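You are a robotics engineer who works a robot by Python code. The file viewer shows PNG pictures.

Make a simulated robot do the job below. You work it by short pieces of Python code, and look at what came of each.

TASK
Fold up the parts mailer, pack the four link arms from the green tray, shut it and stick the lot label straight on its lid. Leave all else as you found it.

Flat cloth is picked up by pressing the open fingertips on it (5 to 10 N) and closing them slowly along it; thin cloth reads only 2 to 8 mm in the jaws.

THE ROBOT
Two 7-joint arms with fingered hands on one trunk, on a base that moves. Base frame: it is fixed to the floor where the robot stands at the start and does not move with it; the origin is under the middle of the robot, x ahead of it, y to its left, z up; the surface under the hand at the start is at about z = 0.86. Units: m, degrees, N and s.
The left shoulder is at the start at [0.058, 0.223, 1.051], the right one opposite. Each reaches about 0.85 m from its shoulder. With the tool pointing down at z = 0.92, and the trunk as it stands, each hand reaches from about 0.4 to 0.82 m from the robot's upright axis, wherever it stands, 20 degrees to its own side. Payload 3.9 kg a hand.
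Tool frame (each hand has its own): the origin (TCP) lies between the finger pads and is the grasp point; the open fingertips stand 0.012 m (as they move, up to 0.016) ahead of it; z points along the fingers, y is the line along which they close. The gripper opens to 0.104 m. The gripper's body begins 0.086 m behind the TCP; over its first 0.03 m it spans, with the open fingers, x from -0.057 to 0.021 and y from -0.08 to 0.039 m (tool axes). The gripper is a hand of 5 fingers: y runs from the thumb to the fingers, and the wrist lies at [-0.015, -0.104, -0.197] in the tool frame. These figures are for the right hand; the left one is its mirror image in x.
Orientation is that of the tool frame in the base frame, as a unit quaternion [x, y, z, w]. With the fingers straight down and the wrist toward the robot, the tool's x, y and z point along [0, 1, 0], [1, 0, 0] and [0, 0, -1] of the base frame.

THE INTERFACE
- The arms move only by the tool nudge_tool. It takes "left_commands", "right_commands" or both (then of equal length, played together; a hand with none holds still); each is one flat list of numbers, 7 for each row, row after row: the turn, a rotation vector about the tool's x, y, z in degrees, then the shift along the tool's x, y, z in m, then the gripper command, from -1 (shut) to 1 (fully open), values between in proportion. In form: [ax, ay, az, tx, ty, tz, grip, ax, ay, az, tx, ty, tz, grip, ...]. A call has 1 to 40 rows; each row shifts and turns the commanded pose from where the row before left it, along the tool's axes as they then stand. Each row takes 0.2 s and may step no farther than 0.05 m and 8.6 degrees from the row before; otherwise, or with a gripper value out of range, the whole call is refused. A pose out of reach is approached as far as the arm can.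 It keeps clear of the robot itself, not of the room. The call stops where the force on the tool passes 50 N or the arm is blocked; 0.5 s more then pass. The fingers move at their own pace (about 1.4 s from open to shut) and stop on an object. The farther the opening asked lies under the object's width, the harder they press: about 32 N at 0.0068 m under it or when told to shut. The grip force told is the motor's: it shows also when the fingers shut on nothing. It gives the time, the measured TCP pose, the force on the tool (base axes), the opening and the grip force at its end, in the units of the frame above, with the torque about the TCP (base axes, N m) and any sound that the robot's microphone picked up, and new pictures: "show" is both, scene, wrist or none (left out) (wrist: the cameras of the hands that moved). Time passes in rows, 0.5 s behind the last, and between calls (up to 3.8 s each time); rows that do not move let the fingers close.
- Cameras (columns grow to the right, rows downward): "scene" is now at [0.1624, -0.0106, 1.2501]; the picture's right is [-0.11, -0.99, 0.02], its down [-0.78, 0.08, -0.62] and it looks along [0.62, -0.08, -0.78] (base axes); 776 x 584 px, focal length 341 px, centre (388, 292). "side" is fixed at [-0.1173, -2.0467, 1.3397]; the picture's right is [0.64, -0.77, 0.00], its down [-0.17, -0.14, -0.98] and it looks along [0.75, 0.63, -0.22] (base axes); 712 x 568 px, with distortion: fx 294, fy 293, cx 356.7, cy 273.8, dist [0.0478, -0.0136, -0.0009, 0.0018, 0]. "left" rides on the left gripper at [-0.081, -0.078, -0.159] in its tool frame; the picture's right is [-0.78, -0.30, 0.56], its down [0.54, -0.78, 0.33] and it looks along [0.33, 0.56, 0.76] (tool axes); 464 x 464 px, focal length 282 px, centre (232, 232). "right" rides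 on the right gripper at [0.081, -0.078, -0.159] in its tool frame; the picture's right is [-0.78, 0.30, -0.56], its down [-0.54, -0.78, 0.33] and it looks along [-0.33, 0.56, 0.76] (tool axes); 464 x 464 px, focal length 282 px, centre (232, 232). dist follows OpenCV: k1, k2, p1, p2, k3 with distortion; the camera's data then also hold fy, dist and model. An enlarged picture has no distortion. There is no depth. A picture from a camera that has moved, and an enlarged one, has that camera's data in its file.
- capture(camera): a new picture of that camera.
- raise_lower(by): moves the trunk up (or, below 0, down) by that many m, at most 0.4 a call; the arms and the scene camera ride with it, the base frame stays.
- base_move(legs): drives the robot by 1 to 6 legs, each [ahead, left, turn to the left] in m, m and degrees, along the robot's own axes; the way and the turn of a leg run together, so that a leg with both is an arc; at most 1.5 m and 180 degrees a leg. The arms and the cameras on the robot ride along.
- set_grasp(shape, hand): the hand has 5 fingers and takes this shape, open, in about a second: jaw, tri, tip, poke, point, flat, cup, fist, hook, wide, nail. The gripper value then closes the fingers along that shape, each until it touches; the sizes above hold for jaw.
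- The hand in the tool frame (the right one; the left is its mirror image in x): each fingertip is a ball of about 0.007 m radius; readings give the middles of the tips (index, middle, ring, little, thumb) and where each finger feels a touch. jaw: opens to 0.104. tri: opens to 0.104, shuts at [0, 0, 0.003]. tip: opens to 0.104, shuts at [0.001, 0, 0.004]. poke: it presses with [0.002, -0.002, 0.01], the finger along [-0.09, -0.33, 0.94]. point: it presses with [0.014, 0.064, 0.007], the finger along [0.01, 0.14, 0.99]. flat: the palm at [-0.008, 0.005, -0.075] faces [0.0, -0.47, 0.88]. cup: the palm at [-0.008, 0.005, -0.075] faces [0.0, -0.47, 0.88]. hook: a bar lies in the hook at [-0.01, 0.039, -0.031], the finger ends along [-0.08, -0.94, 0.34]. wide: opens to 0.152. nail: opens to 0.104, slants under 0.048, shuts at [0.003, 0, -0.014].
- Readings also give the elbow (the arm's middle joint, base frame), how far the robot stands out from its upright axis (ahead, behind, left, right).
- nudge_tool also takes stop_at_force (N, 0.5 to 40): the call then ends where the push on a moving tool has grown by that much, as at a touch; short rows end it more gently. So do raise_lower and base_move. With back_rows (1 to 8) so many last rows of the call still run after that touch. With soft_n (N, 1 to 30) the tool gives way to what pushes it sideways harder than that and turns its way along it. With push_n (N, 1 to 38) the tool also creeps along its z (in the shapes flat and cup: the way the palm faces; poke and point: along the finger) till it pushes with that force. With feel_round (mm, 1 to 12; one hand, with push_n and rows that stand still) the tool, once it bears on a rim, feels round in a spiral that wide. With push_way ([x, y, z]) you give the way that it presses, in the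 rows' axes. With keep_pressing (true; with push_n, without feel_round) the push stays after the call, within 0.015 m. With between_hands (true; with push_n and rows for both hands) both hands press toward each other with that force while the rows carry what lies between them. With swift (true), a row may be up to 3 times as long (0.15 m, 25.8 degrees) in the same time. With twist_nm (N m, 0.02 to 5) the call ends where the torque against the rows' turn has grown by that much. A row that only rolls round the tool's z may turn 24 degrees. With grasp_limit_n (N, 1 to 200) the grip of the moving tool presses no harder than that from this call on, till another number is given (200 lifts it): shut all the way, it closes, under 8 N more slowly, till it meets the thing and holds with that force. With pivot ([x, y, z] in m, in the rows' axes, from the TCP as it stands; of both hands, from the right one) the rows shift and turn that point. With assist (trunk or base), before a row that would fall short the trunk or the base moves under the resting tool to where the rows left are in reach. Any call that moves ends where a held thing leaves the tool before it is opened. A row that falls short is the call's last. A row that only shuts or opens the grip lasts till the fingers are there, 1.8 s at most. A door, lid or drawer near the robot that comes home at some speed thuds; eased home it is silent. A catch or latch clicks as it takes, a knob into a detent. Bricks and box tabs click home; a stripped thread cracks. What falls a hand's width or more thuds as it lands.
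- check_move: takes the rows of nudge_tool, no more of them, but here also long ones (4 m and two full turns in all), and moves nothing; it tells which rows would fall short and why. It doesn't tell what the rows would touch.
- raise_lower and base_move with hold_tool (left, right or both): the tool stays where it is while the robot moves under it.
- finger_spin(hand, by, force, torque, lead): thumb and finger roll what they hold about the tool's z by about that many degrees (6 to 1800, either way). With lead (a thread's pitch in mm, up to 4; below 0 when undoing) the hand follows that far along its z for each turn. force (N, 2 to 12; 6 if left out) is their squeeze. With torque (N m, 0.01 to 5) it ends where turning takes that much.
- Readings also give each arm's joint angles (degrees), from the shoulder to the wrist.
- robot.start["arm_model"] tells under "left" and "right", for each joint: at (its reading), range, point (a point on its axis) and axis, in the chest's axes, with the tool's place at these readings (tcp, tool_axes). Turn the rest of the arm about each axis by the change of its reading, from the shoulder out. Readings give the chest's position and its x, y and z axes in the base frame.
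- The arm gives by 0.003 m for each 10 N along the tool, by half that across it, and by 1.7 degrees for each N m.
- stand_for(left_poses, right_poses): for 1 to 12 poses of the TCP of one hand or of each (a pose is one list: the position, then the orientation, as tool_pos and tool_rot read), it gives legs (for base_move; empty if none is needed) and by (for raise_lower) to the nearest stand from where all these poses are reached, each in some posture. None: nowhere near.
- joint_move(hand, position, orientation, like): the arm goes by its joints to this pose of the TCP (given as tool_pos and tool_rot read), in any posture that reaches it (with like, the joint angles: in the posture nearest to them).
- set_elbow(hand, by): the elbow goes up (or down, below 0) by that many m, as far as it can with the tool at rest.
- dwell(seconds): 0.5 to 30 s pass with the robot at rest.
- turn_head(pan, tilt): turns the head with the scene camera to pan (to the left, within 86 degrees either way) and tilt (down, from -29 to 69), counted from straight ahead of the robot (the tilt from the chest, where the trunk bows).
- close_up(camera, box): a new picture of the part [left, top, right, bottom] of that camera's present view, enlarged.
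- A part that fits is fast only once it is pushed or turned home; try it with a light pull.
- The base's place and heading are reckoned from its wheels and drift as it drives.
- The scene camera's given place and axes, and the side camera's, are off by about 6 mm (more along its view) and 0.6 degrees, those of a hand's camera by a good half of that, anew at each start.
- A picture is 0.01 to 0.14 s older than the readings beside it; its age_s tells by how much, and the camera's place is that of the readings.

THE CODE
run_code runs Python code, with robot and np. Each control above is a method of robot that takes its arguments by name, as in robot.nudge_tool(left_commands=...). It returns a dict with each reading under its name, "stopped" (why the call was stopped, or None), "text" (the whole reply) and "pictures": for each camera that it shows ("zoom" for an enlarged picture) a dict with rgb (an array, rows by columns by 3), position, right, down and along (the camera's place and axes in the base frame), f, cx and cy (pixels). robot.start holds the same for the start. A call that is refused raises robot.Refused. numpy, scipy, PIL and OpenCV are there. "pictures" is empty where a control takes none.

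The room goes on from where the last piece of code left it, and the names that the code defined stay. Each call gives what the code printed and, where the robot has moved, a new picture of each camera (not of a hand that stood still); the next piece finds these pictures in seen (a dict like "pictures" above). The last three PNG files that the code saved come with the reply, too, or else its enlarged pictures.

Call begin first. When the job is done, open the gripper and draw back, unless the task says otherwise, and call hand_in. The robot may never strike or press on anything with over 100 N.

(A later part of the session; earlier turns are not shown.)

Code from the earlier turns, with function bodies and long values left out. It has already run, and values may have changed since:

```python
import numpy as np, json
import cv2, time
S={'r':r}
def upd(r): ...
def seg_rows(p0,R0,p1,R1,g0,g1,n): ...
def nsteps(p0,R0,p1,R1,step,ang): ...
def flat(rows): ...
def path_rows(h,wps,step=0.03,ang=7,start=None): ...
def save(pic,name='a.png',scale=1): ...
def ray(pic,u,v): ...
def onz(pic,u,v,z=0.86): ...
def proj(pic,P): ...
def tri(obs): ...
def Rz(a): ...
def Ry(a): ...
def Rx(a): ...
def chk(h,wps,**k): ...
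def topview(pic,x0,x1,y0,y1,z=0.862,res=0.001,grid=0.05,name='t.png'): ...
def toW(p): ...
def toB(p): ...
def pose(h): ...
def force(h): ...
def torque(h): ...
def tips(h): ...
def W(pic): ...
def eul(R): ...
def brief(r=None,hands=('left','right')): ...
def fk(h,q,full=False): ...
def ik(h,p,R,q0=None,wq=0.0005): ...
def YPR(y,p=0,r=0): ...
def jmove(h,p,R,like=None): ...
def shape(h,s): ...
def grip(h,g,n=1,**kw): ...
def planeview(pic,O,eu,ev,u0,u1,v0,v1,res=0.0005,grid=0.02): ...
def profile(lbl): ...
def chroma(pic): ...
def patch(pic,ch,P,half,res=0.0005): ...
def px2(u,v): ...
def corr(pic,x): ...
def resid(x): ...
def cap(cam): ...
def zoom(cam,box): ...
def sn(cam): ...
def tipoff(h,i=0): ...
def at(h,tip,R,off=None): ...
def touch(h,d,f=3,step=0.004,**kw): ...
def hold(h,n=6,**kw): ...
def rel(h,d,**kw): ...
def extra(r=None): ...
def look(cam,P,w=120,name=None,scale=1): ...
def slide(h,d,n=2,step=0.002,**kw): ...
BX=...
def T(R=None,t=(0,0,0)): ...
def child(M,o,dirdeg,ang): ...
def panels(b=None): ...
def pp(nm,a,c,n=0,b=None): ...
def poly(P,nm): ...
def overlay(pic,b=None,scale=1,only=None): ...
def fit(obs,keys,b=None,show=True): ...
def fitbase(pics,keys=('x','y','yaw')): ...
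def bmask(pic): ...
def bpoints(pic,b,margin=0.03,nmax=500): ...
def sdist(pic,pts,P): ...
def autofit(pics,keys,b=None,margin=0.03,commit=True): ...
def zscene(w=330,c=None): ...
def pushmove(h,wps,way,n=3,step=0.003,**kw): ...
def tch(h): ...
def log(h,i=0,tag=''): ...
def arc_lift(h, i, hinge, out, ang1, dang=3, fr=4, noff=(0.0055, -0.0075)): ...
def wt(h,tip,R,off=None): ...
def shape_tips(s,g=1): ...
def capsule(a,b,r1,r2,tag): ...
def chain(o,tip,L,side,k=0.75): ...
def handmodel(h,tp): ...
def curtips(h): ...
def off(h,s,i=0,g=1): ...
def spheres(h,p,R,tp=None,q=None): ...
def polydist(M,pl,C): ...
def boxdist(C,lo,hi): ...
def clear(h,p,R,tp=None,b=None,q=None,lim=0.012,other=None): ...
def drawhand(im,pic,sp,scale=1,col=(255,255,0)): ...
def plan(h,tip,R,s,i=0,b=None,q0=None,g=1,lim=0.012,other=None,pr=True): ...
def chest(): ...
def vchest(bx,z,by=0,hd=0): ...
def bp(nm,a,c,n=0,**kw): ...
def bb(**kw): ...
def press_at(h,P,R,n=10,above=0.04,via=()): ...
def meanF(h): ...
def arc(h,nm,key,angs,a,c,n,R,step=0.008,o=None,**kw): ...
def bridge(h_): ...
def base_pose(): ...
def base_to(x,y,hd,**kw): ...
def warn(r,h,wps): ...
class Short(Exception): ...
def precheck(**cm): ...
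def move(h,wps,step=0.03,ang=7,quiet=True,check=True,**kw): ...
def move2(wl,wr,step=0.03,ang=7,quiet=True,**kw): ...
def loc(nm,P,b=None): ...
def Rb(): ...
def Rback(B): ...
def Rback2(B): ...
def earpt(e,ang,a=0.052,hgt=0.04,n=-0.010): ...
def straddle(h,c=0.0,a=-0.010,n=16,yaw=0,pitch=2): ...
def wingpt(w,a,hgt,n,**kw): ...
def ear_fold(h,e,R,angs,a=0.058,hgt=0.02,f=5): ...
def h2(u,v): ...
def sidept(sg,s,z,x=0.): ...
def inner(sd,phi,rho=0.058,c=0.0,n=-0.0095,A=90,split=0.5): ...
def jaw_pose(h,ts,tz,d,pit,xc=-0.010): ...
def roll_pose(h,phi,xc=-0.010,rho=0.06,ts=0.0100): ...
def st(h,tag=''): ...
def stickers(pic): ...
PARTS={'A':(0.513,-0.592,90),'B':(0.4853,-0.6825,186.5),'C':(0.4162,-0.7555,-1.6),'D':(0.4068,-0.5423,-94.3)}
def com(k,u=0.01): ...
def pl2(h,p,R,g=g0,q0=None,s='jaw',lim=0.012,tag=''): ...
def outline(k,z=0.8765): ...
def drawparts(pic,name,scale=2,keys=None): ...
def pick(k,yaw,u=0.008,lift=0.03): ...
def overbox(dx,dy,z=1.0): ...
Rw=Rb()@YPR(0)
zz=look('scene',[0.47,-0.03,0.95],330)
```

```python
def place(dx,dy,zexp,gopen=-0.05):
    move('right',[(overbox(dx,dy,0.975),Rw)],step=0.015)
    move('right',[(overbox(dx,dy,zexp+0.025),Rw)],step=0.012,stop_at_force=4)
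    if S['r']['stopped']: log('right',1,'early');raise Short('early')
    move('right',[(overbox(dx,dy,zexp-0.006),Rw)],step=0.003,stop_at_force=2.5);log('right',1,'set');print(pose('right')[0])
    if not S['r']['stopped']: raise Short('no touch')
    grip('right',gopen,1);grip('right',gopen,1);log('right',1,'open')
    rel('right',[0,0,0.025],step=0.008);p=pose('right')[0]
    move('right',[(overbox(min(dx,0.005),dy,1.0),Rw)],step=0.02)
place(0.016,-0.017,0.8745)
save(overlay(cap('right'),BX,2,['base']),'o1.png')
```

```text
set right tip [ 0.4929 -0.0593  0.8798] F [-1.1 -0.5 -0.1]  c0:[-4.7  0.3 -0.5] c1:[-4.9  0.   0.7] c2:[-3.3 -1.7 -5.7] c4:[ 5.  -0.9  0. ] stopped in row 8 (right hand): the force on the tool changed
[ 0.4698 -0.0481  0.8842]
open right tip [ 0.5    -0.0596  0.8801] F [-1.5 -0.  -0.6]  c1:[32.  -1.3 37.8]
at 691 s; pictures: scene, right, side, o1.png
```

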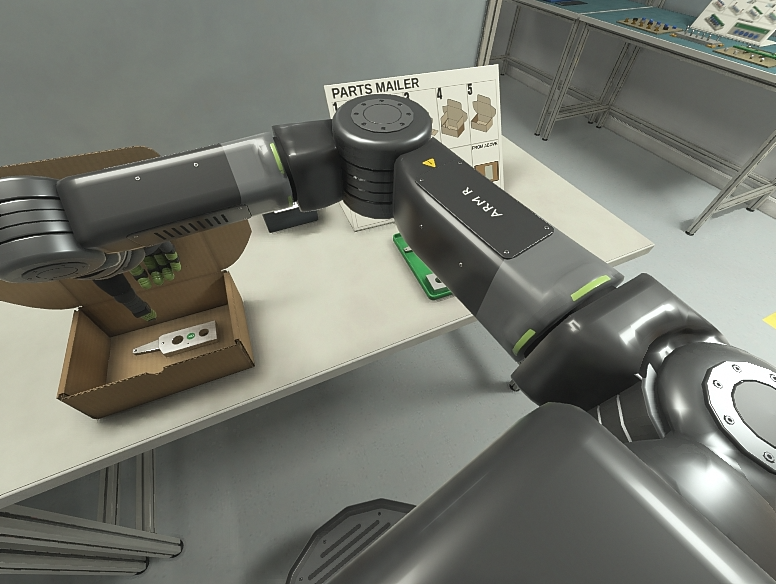

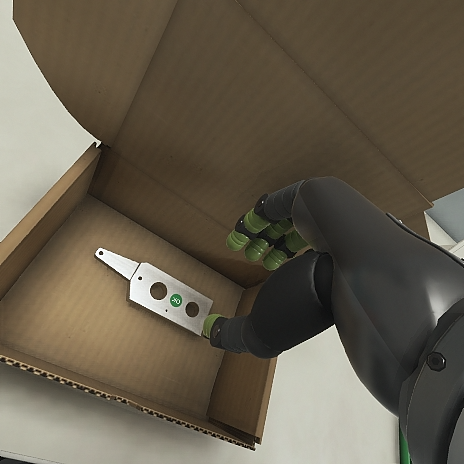

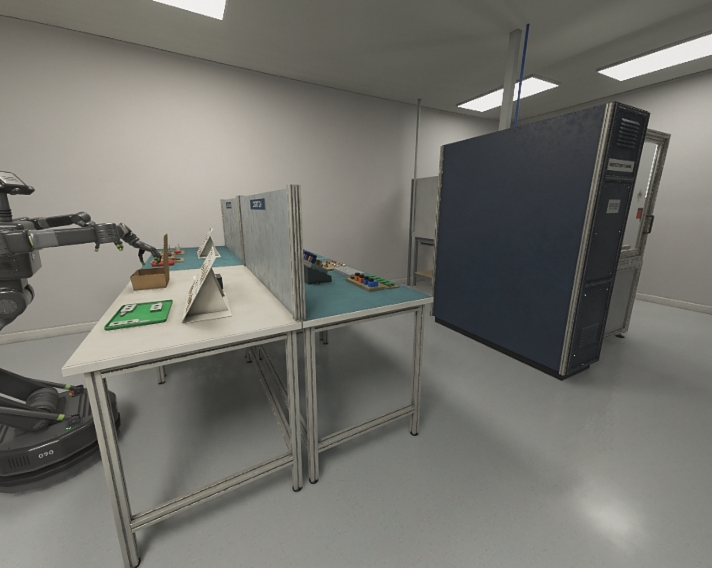

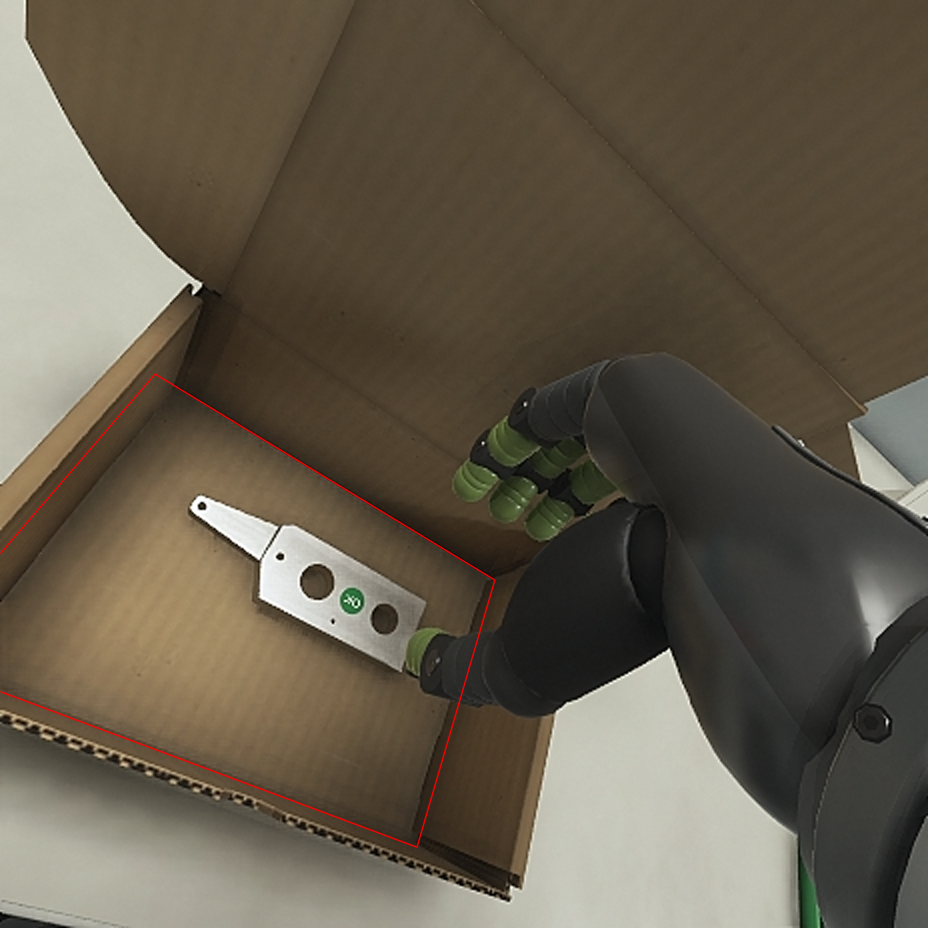

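```python
pc=cap('right');Pb=onz(pc,*h2(351,601),0.8755);Pt=onz(pc,*h2(316,581),0.8755);Ps=onz(pc,*h2(384,618),0.8755);print(Pb,loc('base',Pb),np.degrees(np.arctan2(*(Pt-Ps)[[1,0]])))
del PARTS['B']
move('right',[((0.44,-0.25,1.0),Rw),((0.40,-0.5,1.0),YPR(10))],step=0.035)
shape('right','point')
def drag(k,d,yaw=10):
    P=com(k,0.022);P[2]=0.8765;R=YPR(yaw)
    move('right',[at('right',P+[0,0,0.06],R),at('right',P+[0,0,0.018],R)],step=0.025)
    move('right',[at('right',P+[0,0,-0.004],R)],step=0.004,stop_at_force=2);log('right',0,'in hole')
    touch('right',d,5);log('right',0,'dragged')
    rel('right',-np.array(d)*0.06);rel('right',[0,0,0.05],step=0.015)
drag('D',[0.02,0,0])
save(look('scene',[0.46,-0.64,0.87],170),'z.png');drawparts(cap('right'),'r.png')
```

```text
[ 0.4693 -0.0584  0.8755] [ 0.0149 -0.0273  0.0135] 87.60029958258401
in hole right tip [ 0.4057 -0.5633  0.8738] F [-0.7  0.4  0.3]  
dragged right tip [ 0.4277 -0.5623  0.8736] F [-0.9 -0.5  0.1]  c0:[ 6.1 -0.1  2.4]
at 703 s; pictures: scene, right, side, z.png, r.png
```

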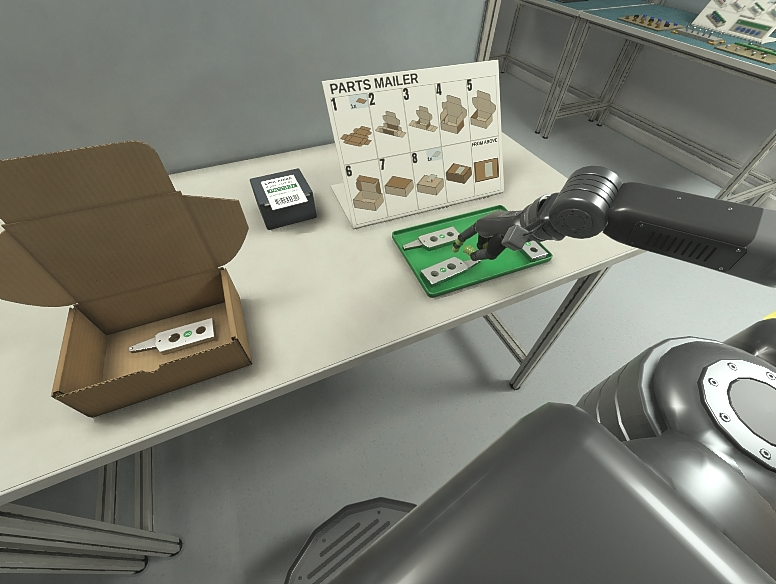

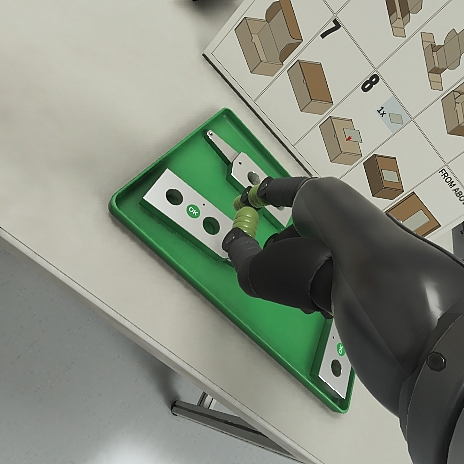

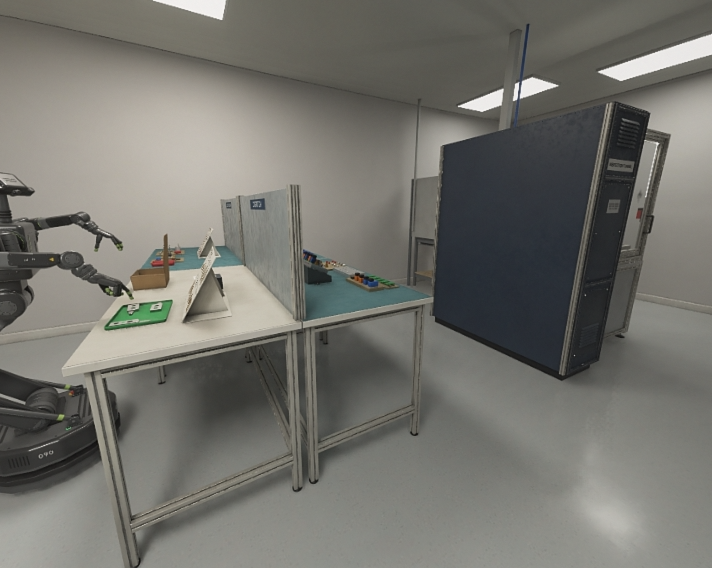

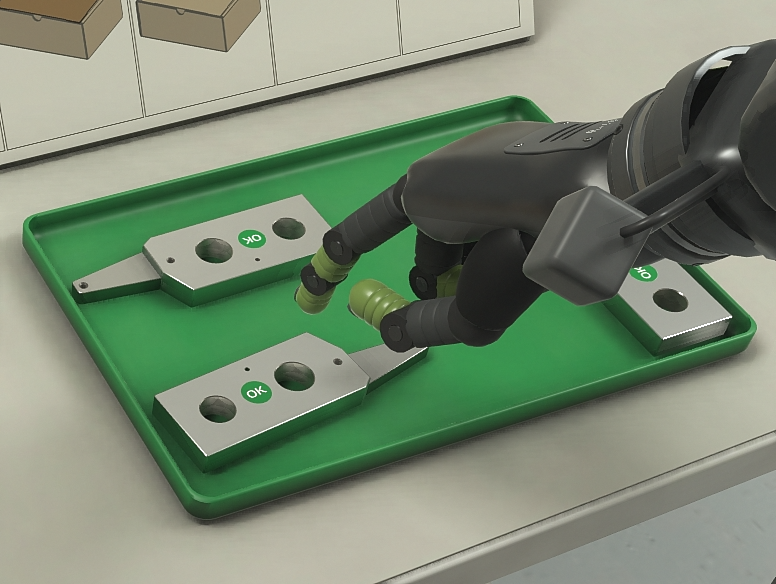

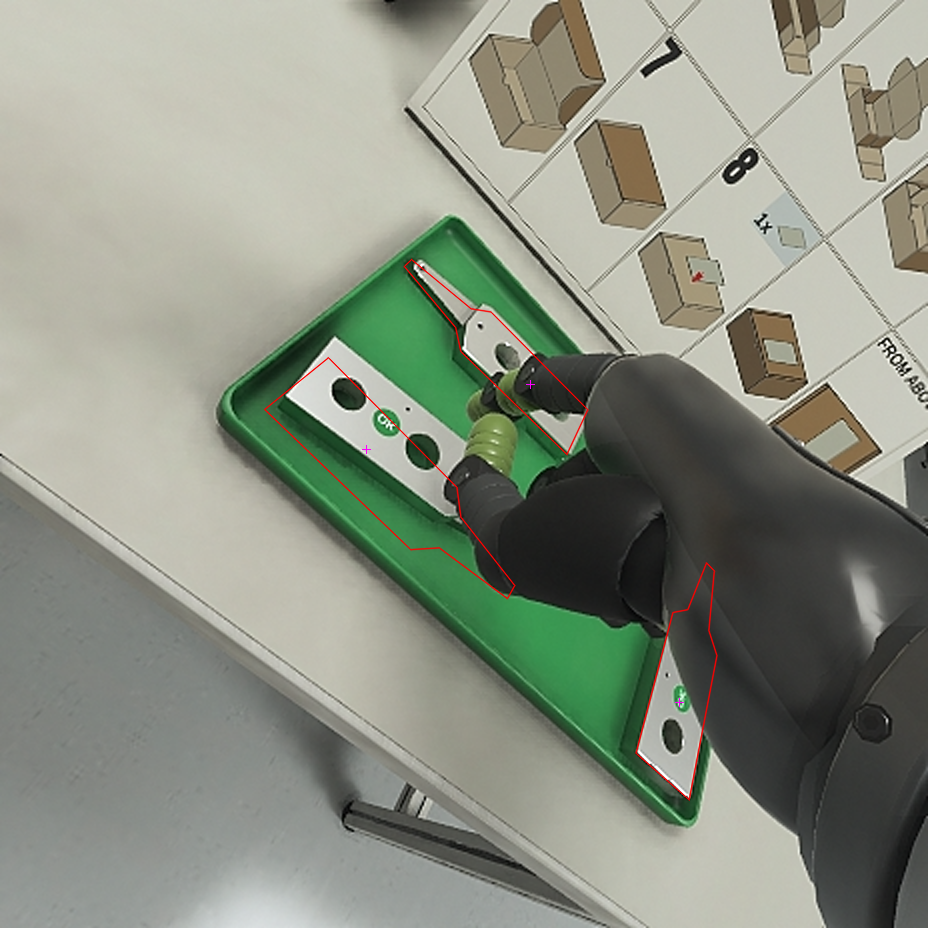

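```python
drag('C',[0.025,0.032,0],yaw=10)
move('right',[((0.40,-0.66,1.03),YPR(30))]);shape('right','jaw')
zz=look('scene',[0.46,-0.64,0.87],170);pc=cap('right')
topview(pc,0.35,0.59,-0.8,-0.48,z=0.8765,res=0.0004,name='t1.png');topview(zz,0.35,0.59,-0.8,-0.48,z=0.8765,res=0.0004,name='t2.png')
def stickers(pic,z=0.8765):
    im=pic['rgb'].astype(int);hsv=cv2.cvtColor(np.ascontiguousarray(pic['rgb']),cv2.COLOR_RGB2HSV)
    return hsv
```

```text
in hole right tip [ 0.4388 -0.7559  0.8715] F [ 0.4 -0.3  0.1]  
dragged right tip [ 0.4618 -0.7239  0.8713] F [ 0.3 -0.2  0.1]
at 715 s; pictures: scene, right, side, t1.png, t2.png
```

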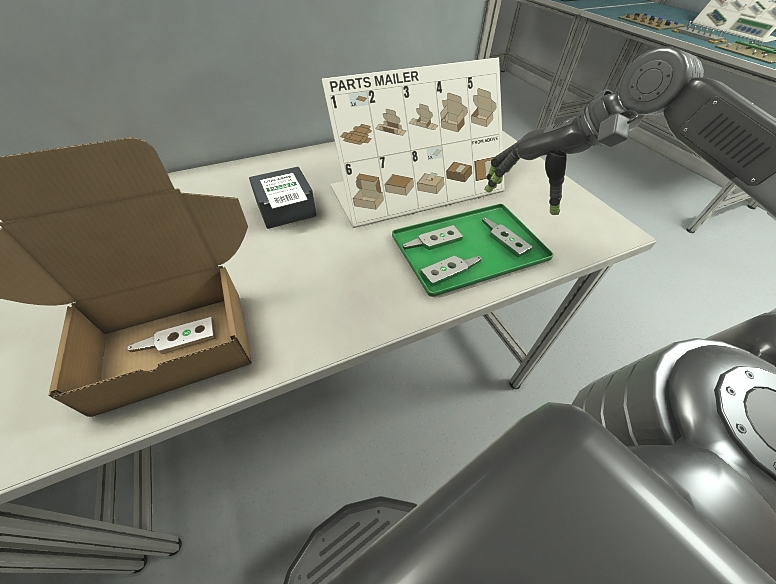

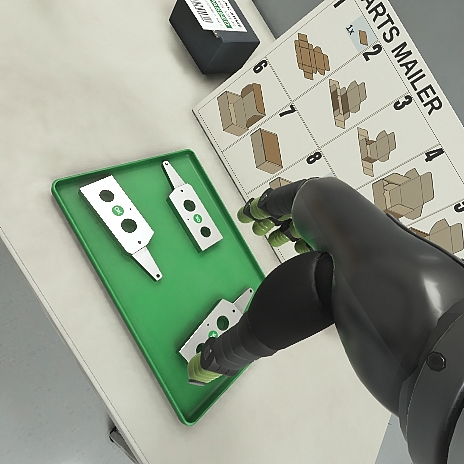

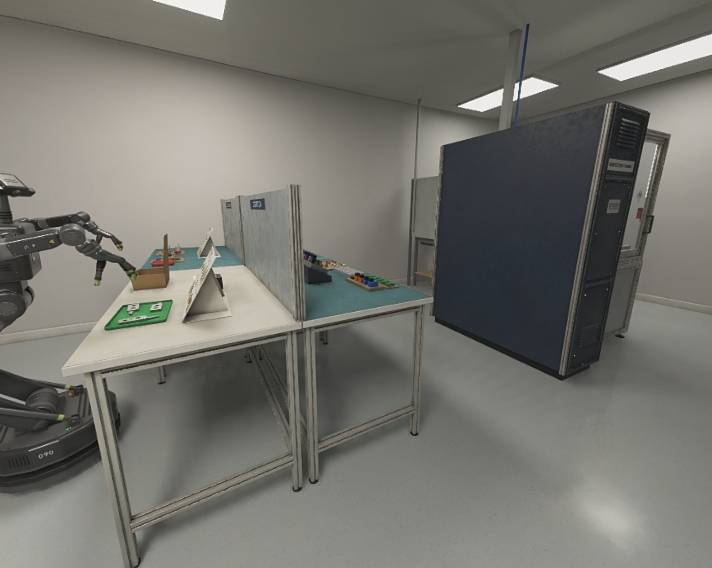

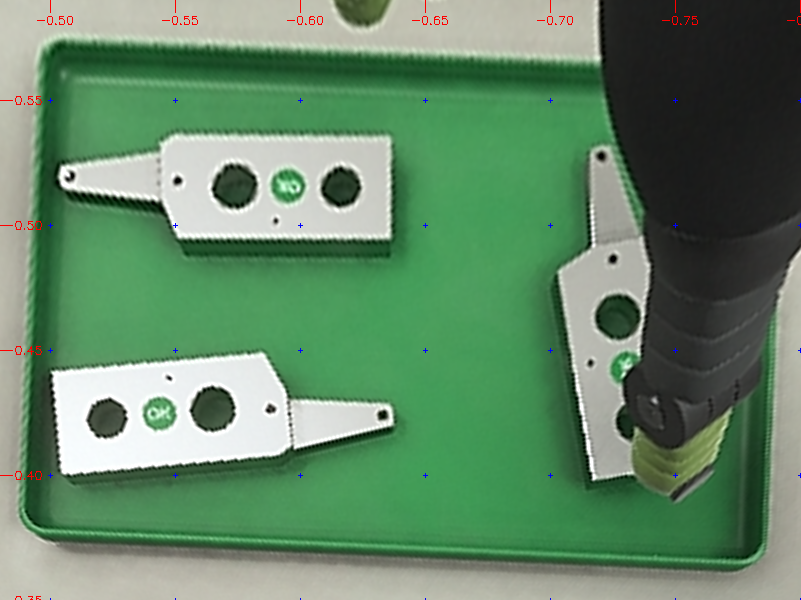

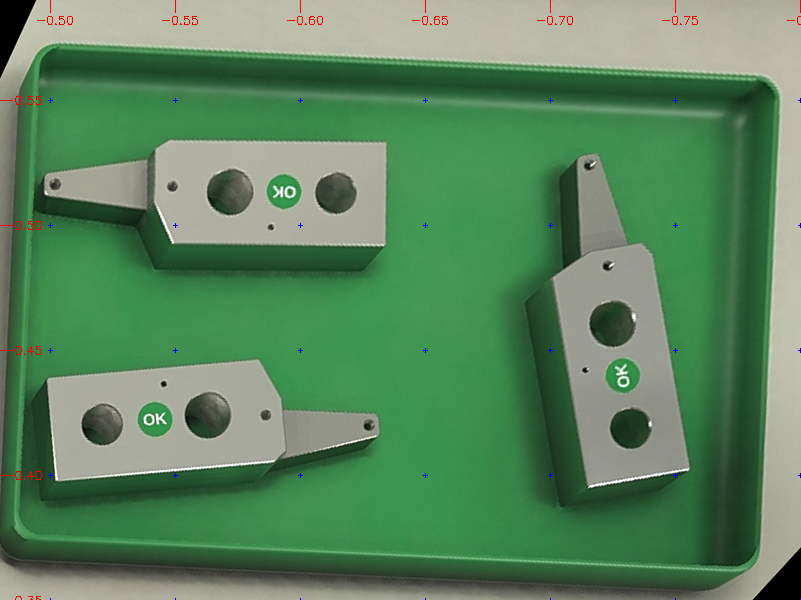

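```python
PARTS={'A':(0.5145,-0.594,90),'C':(0.441,-0.7295,10.3),'D':(0.4235,-0.5425,-85.1)}
def pick(k,yaw,u=0.008,lift=0.03,f=15):
    P=com(k,u);R=YPR(yaw)
    move('right',[(P+[0,0,0.08],R,0.15)]);move('right',[(P+[0,0,0.024],R)],step=0.015);move('right',[(P+[0,0,0.022],R)],step=0.015)
    print('above',pose('right')[0]-P)
    move('right',[(P+[0,0,0.000],R)],step=0.003,stop_at_force=3);log('right',1,'down')
    if S['r']['stopped']:
        if pose('right')[0][2]>0.8795: raise Short('landed on something')
    grip('right',-1,1,grasp_limit_n=f);grip('right',-1,2);log('right',1,'grip');print(pose('right')[0],S['r']['right_opening'] if 'right_opening' in S['r'] else '')
    rel('right',[0,0,lift],step=0.008);log('right',1,'lift')
pick('A',0)
save(look('scene',pose('right')[0],80),'z.png')
move('right',[((0.49,-0.56,0.99),YPR(0)),((0.44,-0.25,1.0),Rw),(overbox(0.005,-0.019),Rw)],step=0.025,ang=6)
brief();log('right',1)
```

```text
above [-0.0006  0.0007  0.0226]
down right tip [ 0.5521 -0.5966  0.8724] F [0.9 1.  1. ]  c1:[-0.4  3.9 -8.1] c4:[-5.2  4.  -9.7] stopped in row 8 (right hand): the force on the tool changed
grip right tip [ 0.5402 -0.5962  0.8728] F [-1.  -0.6  1.7]  c0:[-5.2  1.1 -0.4] c1:[-4.4 -0.3  0.6] c2:[-4.9  0.7 -0.4] c4:[ 3.6 -1.2 -1.8] 
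[ 0.5164 -0.5856  0.876 ] 
lift right tip [ 0.5384 -0.5965  0.9036] F [-0.9  0.2 -1.6]  c0:[-6.   1.4 -0.2] c1:[-4.8  1.2 -0.3] c2:[-4.3  0.7 -0.9] c4:[ 5.5 -1.4  0. ] 
t 730.9 stopped: None
  left p [0.2298 0.2343 1.0584] ypr [-0.1  0.2 -0. ] F [0.5 1.1 0.2] T [-0.01 -0.    0.01] w 0.1032 ff 0.1 J [ 67 102 -50 130  91 -64  22]
  right p [ 0.4615 -0.0491  1.0014] ypr [-2.  -0.1  0.4] F [-0.3 -0.4 -0.9] T [-0.04  0.    0.  ] w 0.0343 ff 14.8 J [ 96   5 -89  86  56 -93  92]
 right tip [ 0.4842 -0.061   0.997 ] F [-0.3 -0.4 -0.9]  c0:[-6.2  0.9 -1.2] c1:[-4.6  1.3  0.7] c2:[-6.4  0.  -0.2] c4:[ 4.8 -2.2 -0.2]
at 731 s; pictures: scene, right, side, z.png
```

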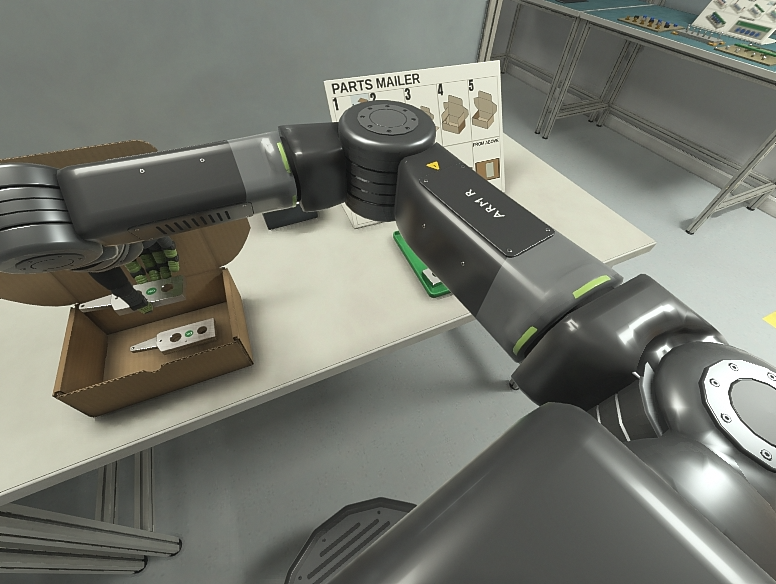

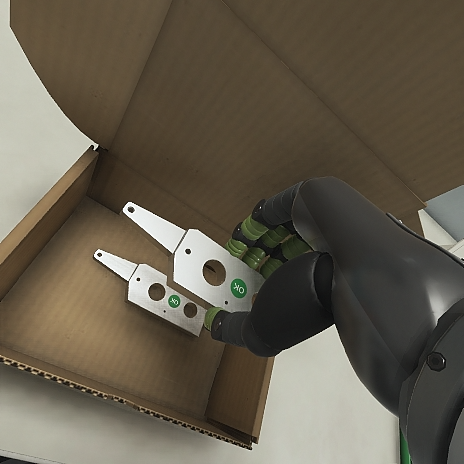

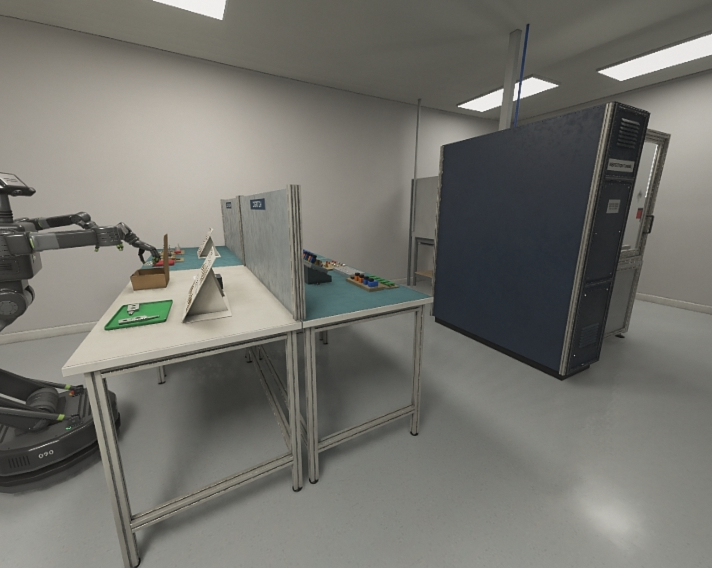

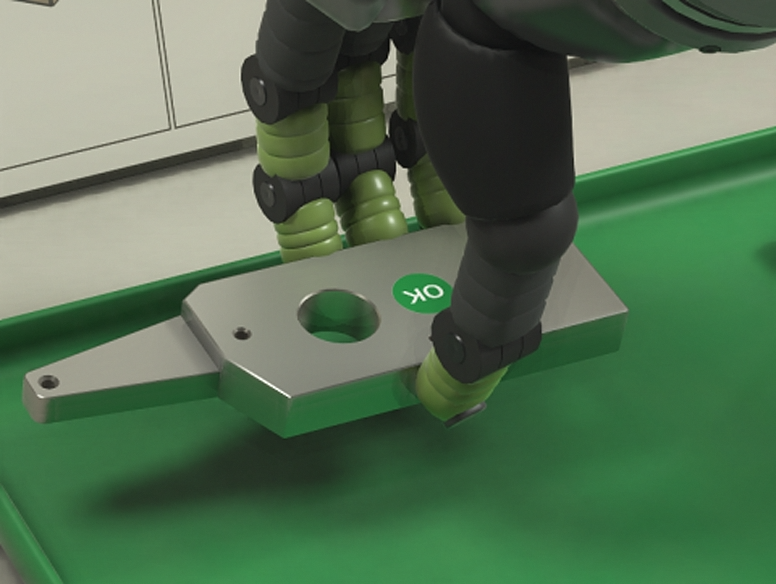

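```python
pc=cap('right');p0,R0=pose('right')
Pa=onz(pc,239,288,p0[2]+0.0005);Pb=onz(pc,174,301,0.8755);print(Pa-p0,loc('base',Pb))
lb=loc('base',Pb);d=Rb().T@(Pa-p0);print(lb[0]-d[0],lb[1]-d[1])
place(min(0.014,lb[0]-d[0]),lb[1]-d[1],0.889)
save(look('scene',[0.46,-0.04,0.88],150),'z.png')
```

```text
[-0.0021 -0.0101  0.0005] [ 0.016  -0.0272  0.0135]
0.017776011620762526 -0.01702783734868547
set right tip [ 0.4911 -0.0603  0.8835] F [-0.2  0.2 -0.4]  c0:[-4.1  0.1  0.5] c1:[-5.2 -0.1  0.7] c2:[-5.4  1.3 -0.2] c4:[ 5.  -0.9 -1. ] stopped in row 11 (right hand): the force on the tool change
[ 0.4684 -0.0484  0.8879]
open right tip [ 0.4999 -0.0606  0.883 ] F [-0.4 -0.4 -0.6]
at 742 s; pictures: scene, right, side, z.png
```

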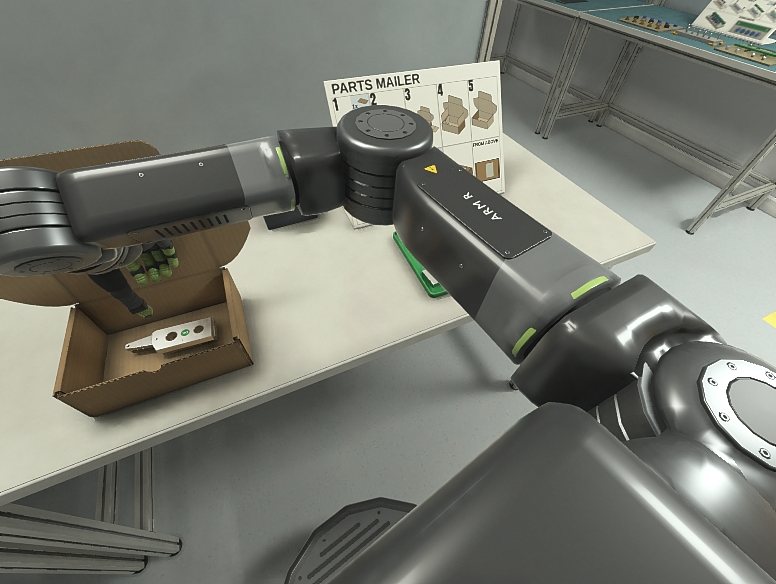

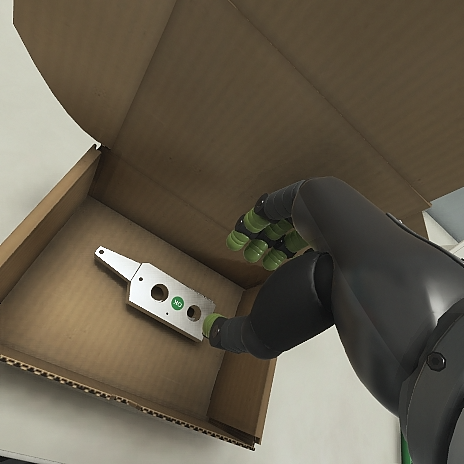

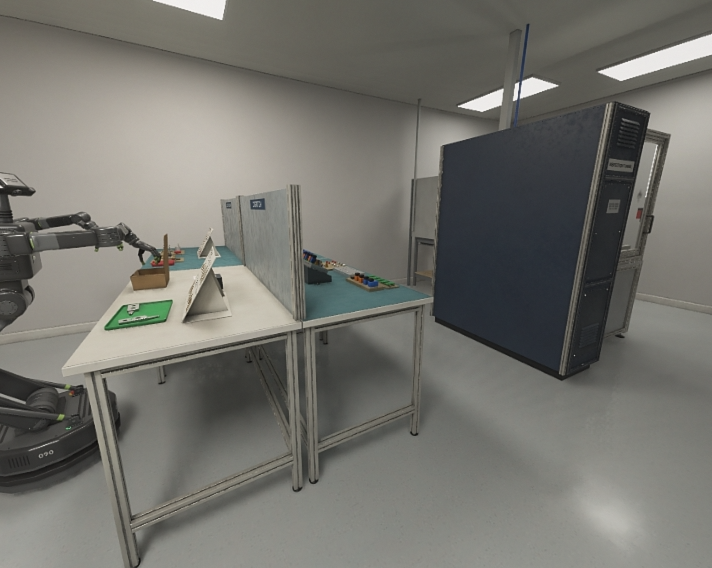

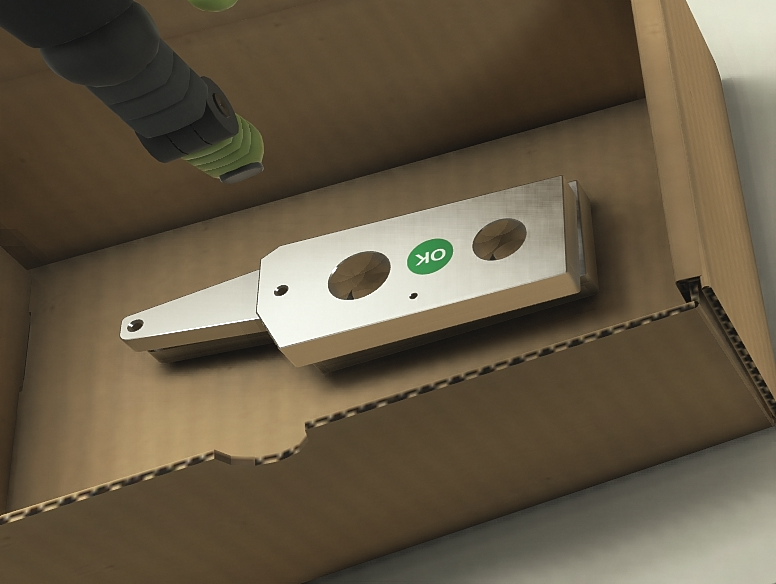

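```python
def stackclear(p,R,tp,cx,h=0.026):
    C,r_,tg=spheres('right',p,R,tp);L=np.array([loc('base',c) for c in C])
    d=boxdist(L,[cx-.0205,-.067,0],[cx+.0205,.03,h+0.001])-r_;k=np.argsort(d)[:1];return ' '.join('%s:%d'%(tg[i],round(d[i]*1000)) for i in k)
for s,g,i in(('jaw',-1,1),('tip',-1,0),('poke',1,0),('point',1,0)):
  for pit in(-15,-5,5):
    R=Rb()@YPR(0,pit);tp=shape_tips(s,g)
    for dx in(-0.02,0.026):
        tip=overbox(dx,-0.017,0.872);p=tip-R@tp[i];c=clear('right',p,R,tp,lim=0.01)
        print(s,pit,dx,{k:v for k,v in c.items() if k not in('base','table')},stackclear(p,R,tp,dx+0.0275))
for dx in(-0.015,-0.02,-0.025):
  for g in(-0.33,-0.1):
    p=overbox(dx,0.017,0.8755);tp=shape_tips('jaw',g);print(dx,g,{k:v for k,v in clear('right',p,Rw,tp,lim=0.012).items() if k not in('base','table')},stackclear(p,Rw,tp,0.053))
```

```text
jaw -15 -0.02 {'F': 't1:-4 t2:3 palm:6'} m2:-8
jaw -15 0.026 {} m2:-8
jaw -5 -0.02 {'F': 't1:8'} m2:-8
jaw -5 0.026 {} m2:-8
jaw 5 -0.02 {} m2:-8
jaw 5 0.026 {} m2:-8
tip -15 -0.02 {'F': 't1:-5 t2:3 palm:6'} i2:-1
tip -15 0.026 {} i2:-1
tip -5 -0.02 {'F': 't1:8'} i2:-4
tip -5 0.026 {} i2:-4
tip 5 -0.02 {} i2:-6
tip 5 0.026 {} i2:-6
poke -15 -0.02 {'F': 't1:-10 t2:-7 palm:6'} i2:-1
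poke -15 0.026 {} i2:-1
poke -5 -0.02 {'F': 't1:-1 t2:2'} i2:-4
poke -5 0.026 {} i2:-4
poke 5 -0.02 {'F': 't1:10'} i2:-6
poke 5 0.026 {} i2:-6
point -15 -0.02 {'F': 'palm:-13 l1:-10 t2:-9'} i3:0
point -15 0.026 {'F': 'palm:-16 t1:-13 t2:6'} i3:0
point -5 -0.02 {'F': 't2:-9 r2:-9 m2:-9'} i3:0
point -5 0.026 {'F': 't1:0 palm:5'} i3:0
point 5 -0.02 {'F': 'm2:-9 t2:-9 l2:-7'} i2:0
point 5 0.026 {} i2:0
-0.015 -0.33 {} m2:0
-0.015 -0.1 {} m2:-5
-0.02 -0.33 {'F': 't1:11'} m2:4
-0.02 -0.1 {'F': 't1:8 t2:9 t3:10'} m2:0
-0.025 -0.33 {'F': 't1:6 t2:9 t3:9'} m2:8
-0.025 -0.1 {'F': 't1:3 t2:4 t3:5'} m2:4
at 742 s; pictures: none, as the robot has not moved
```

```python
move('right',[(overbox(-0.02,-0.017,1.01),Rw)]);shape('right','tip');grip('right',-1,1,grasp_limit_n=10)
def tp_(dx,z,pit,dy=-0.017): return at('right',overbox(dx,dy,z),Rb()@YPR(0,pit))
move('right',[tp_(-0.024,0.97,0),tp_(-0.024,0.91,0)],step=0.02)
move('right',[tp_(-0.024,0.873,0)],step=0.005,stop_at_force=3);log('right',0,'down')
for dx,pit in((-0.01,-8),(0.005,-16)):
    move('right',[tp_(dx,0.873,pit)],step=0.005,ang=3,stop_at_force=5);log('right',0,'push')
save(overlay(cap('right'),BX,2,['base','F','rL','rR']),'o1.png');save(look('scene',[0.46,-0.04,0.88],150),'z.png')
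```

```text
down right tip [ 0.4303 -0.0448  0.8722] F [0.4 0.7 0. ]  
push right tip [ 0.4449 -0.0484  0.8742] F [-2.2 -0.   2.2]  
push right tip [ 0.4551 -0.0482  0.8744] F [-1.2 -0.4  2.5]  c4:[ 3.   2.8 -4.9] stopped in row 3 (right hand): the force on the tool changed
at 757 s; pictures: scene, right, side, o1.png, z.png
```

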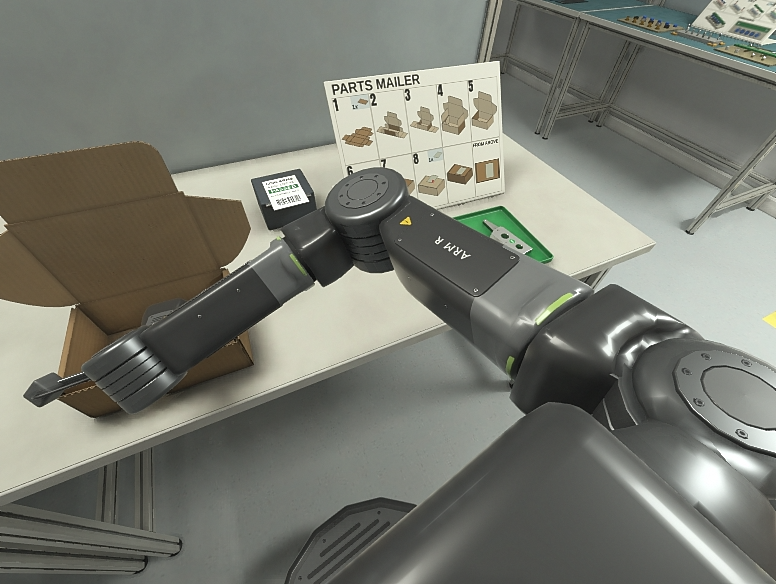

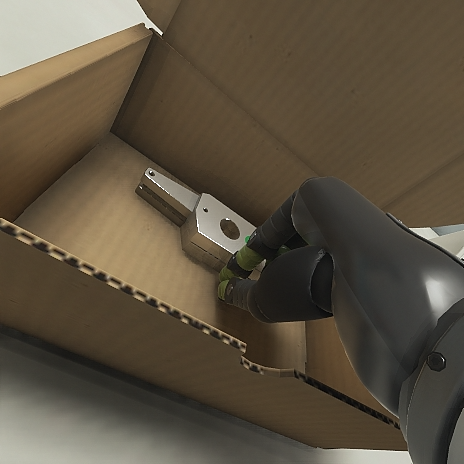

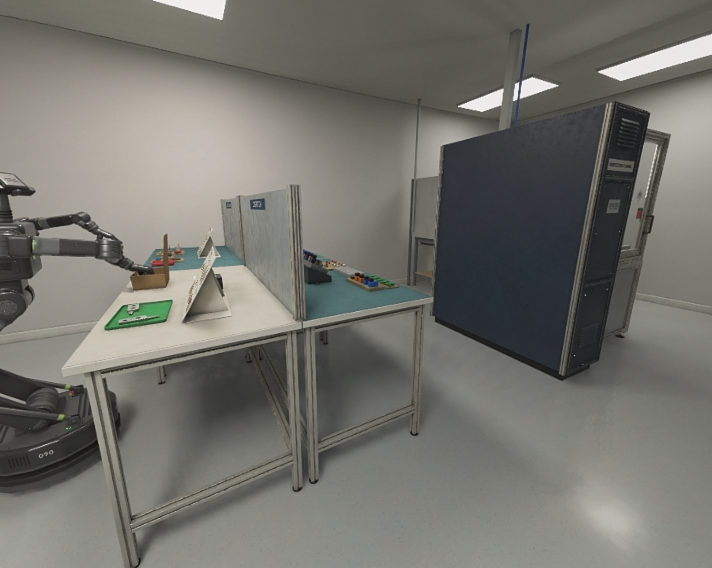

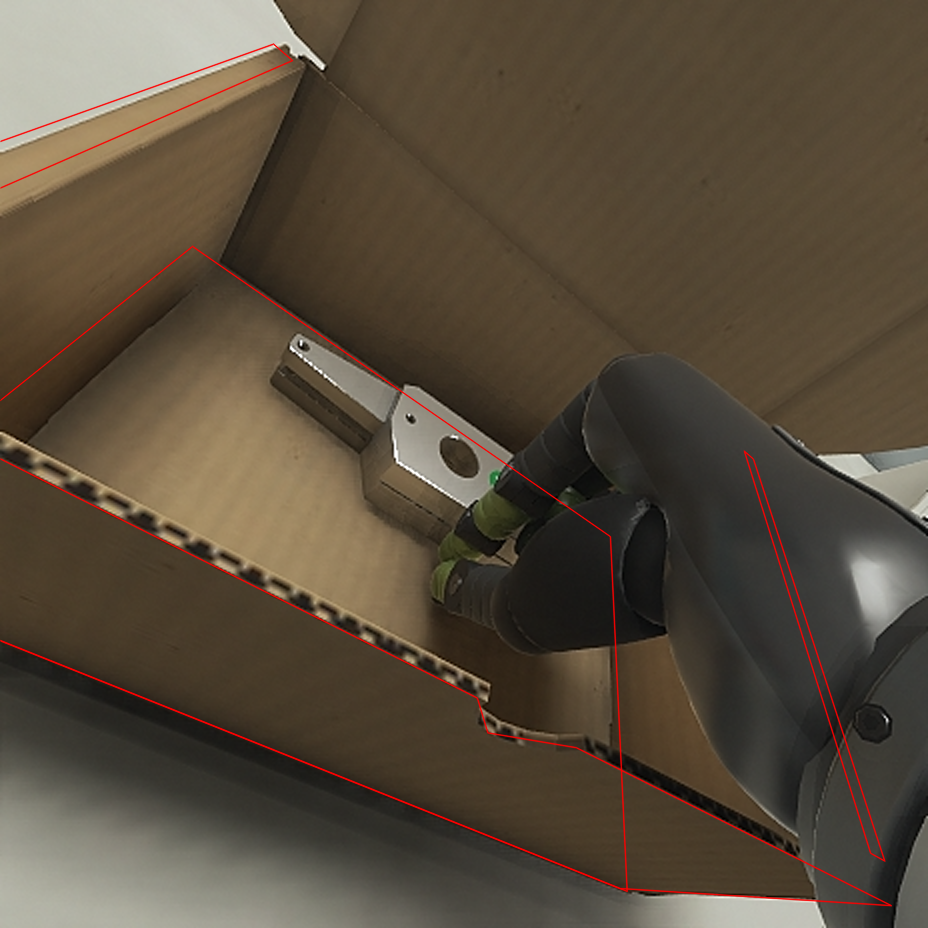

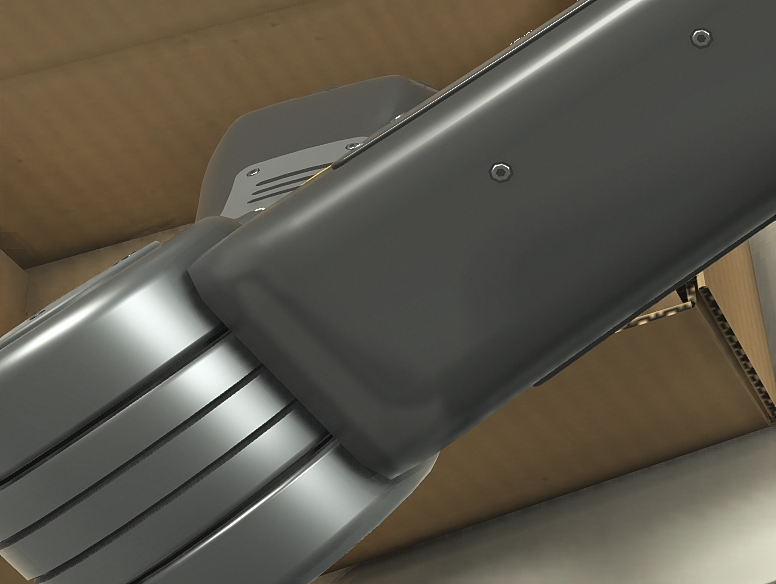

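```python
rel('right',[0,0,0.002])
for dx,pit in((0.012,-14),(0.021,-14)):
    move('right',[tp_(dx,0.8765,pit)],step=0.004,ang=3,stop_at_force=5);log('right',0,'push')
move('right',[tp_(0.012,0.885,-12),tp_(0.0,0.93,-3),tp_(0.0,1.0,0)],step=0.012)
pc=cap('right');save(overlay(pc,BX,2,['base','F','rL','rR']),'o1.png');save(look('scene',[0.46,-0.04,0.88],150),'z.png')
```

```text
push right tip [ 0.4683 -0.0471  0.8754] F [-1.8 -0.2  1.3]  
push right tip [ 0.4744 -0.0475  0.8772] F [-1.1  0.2 -1.1]
at 764 s; pictures: scene, right, side, o1.png, z.png
```

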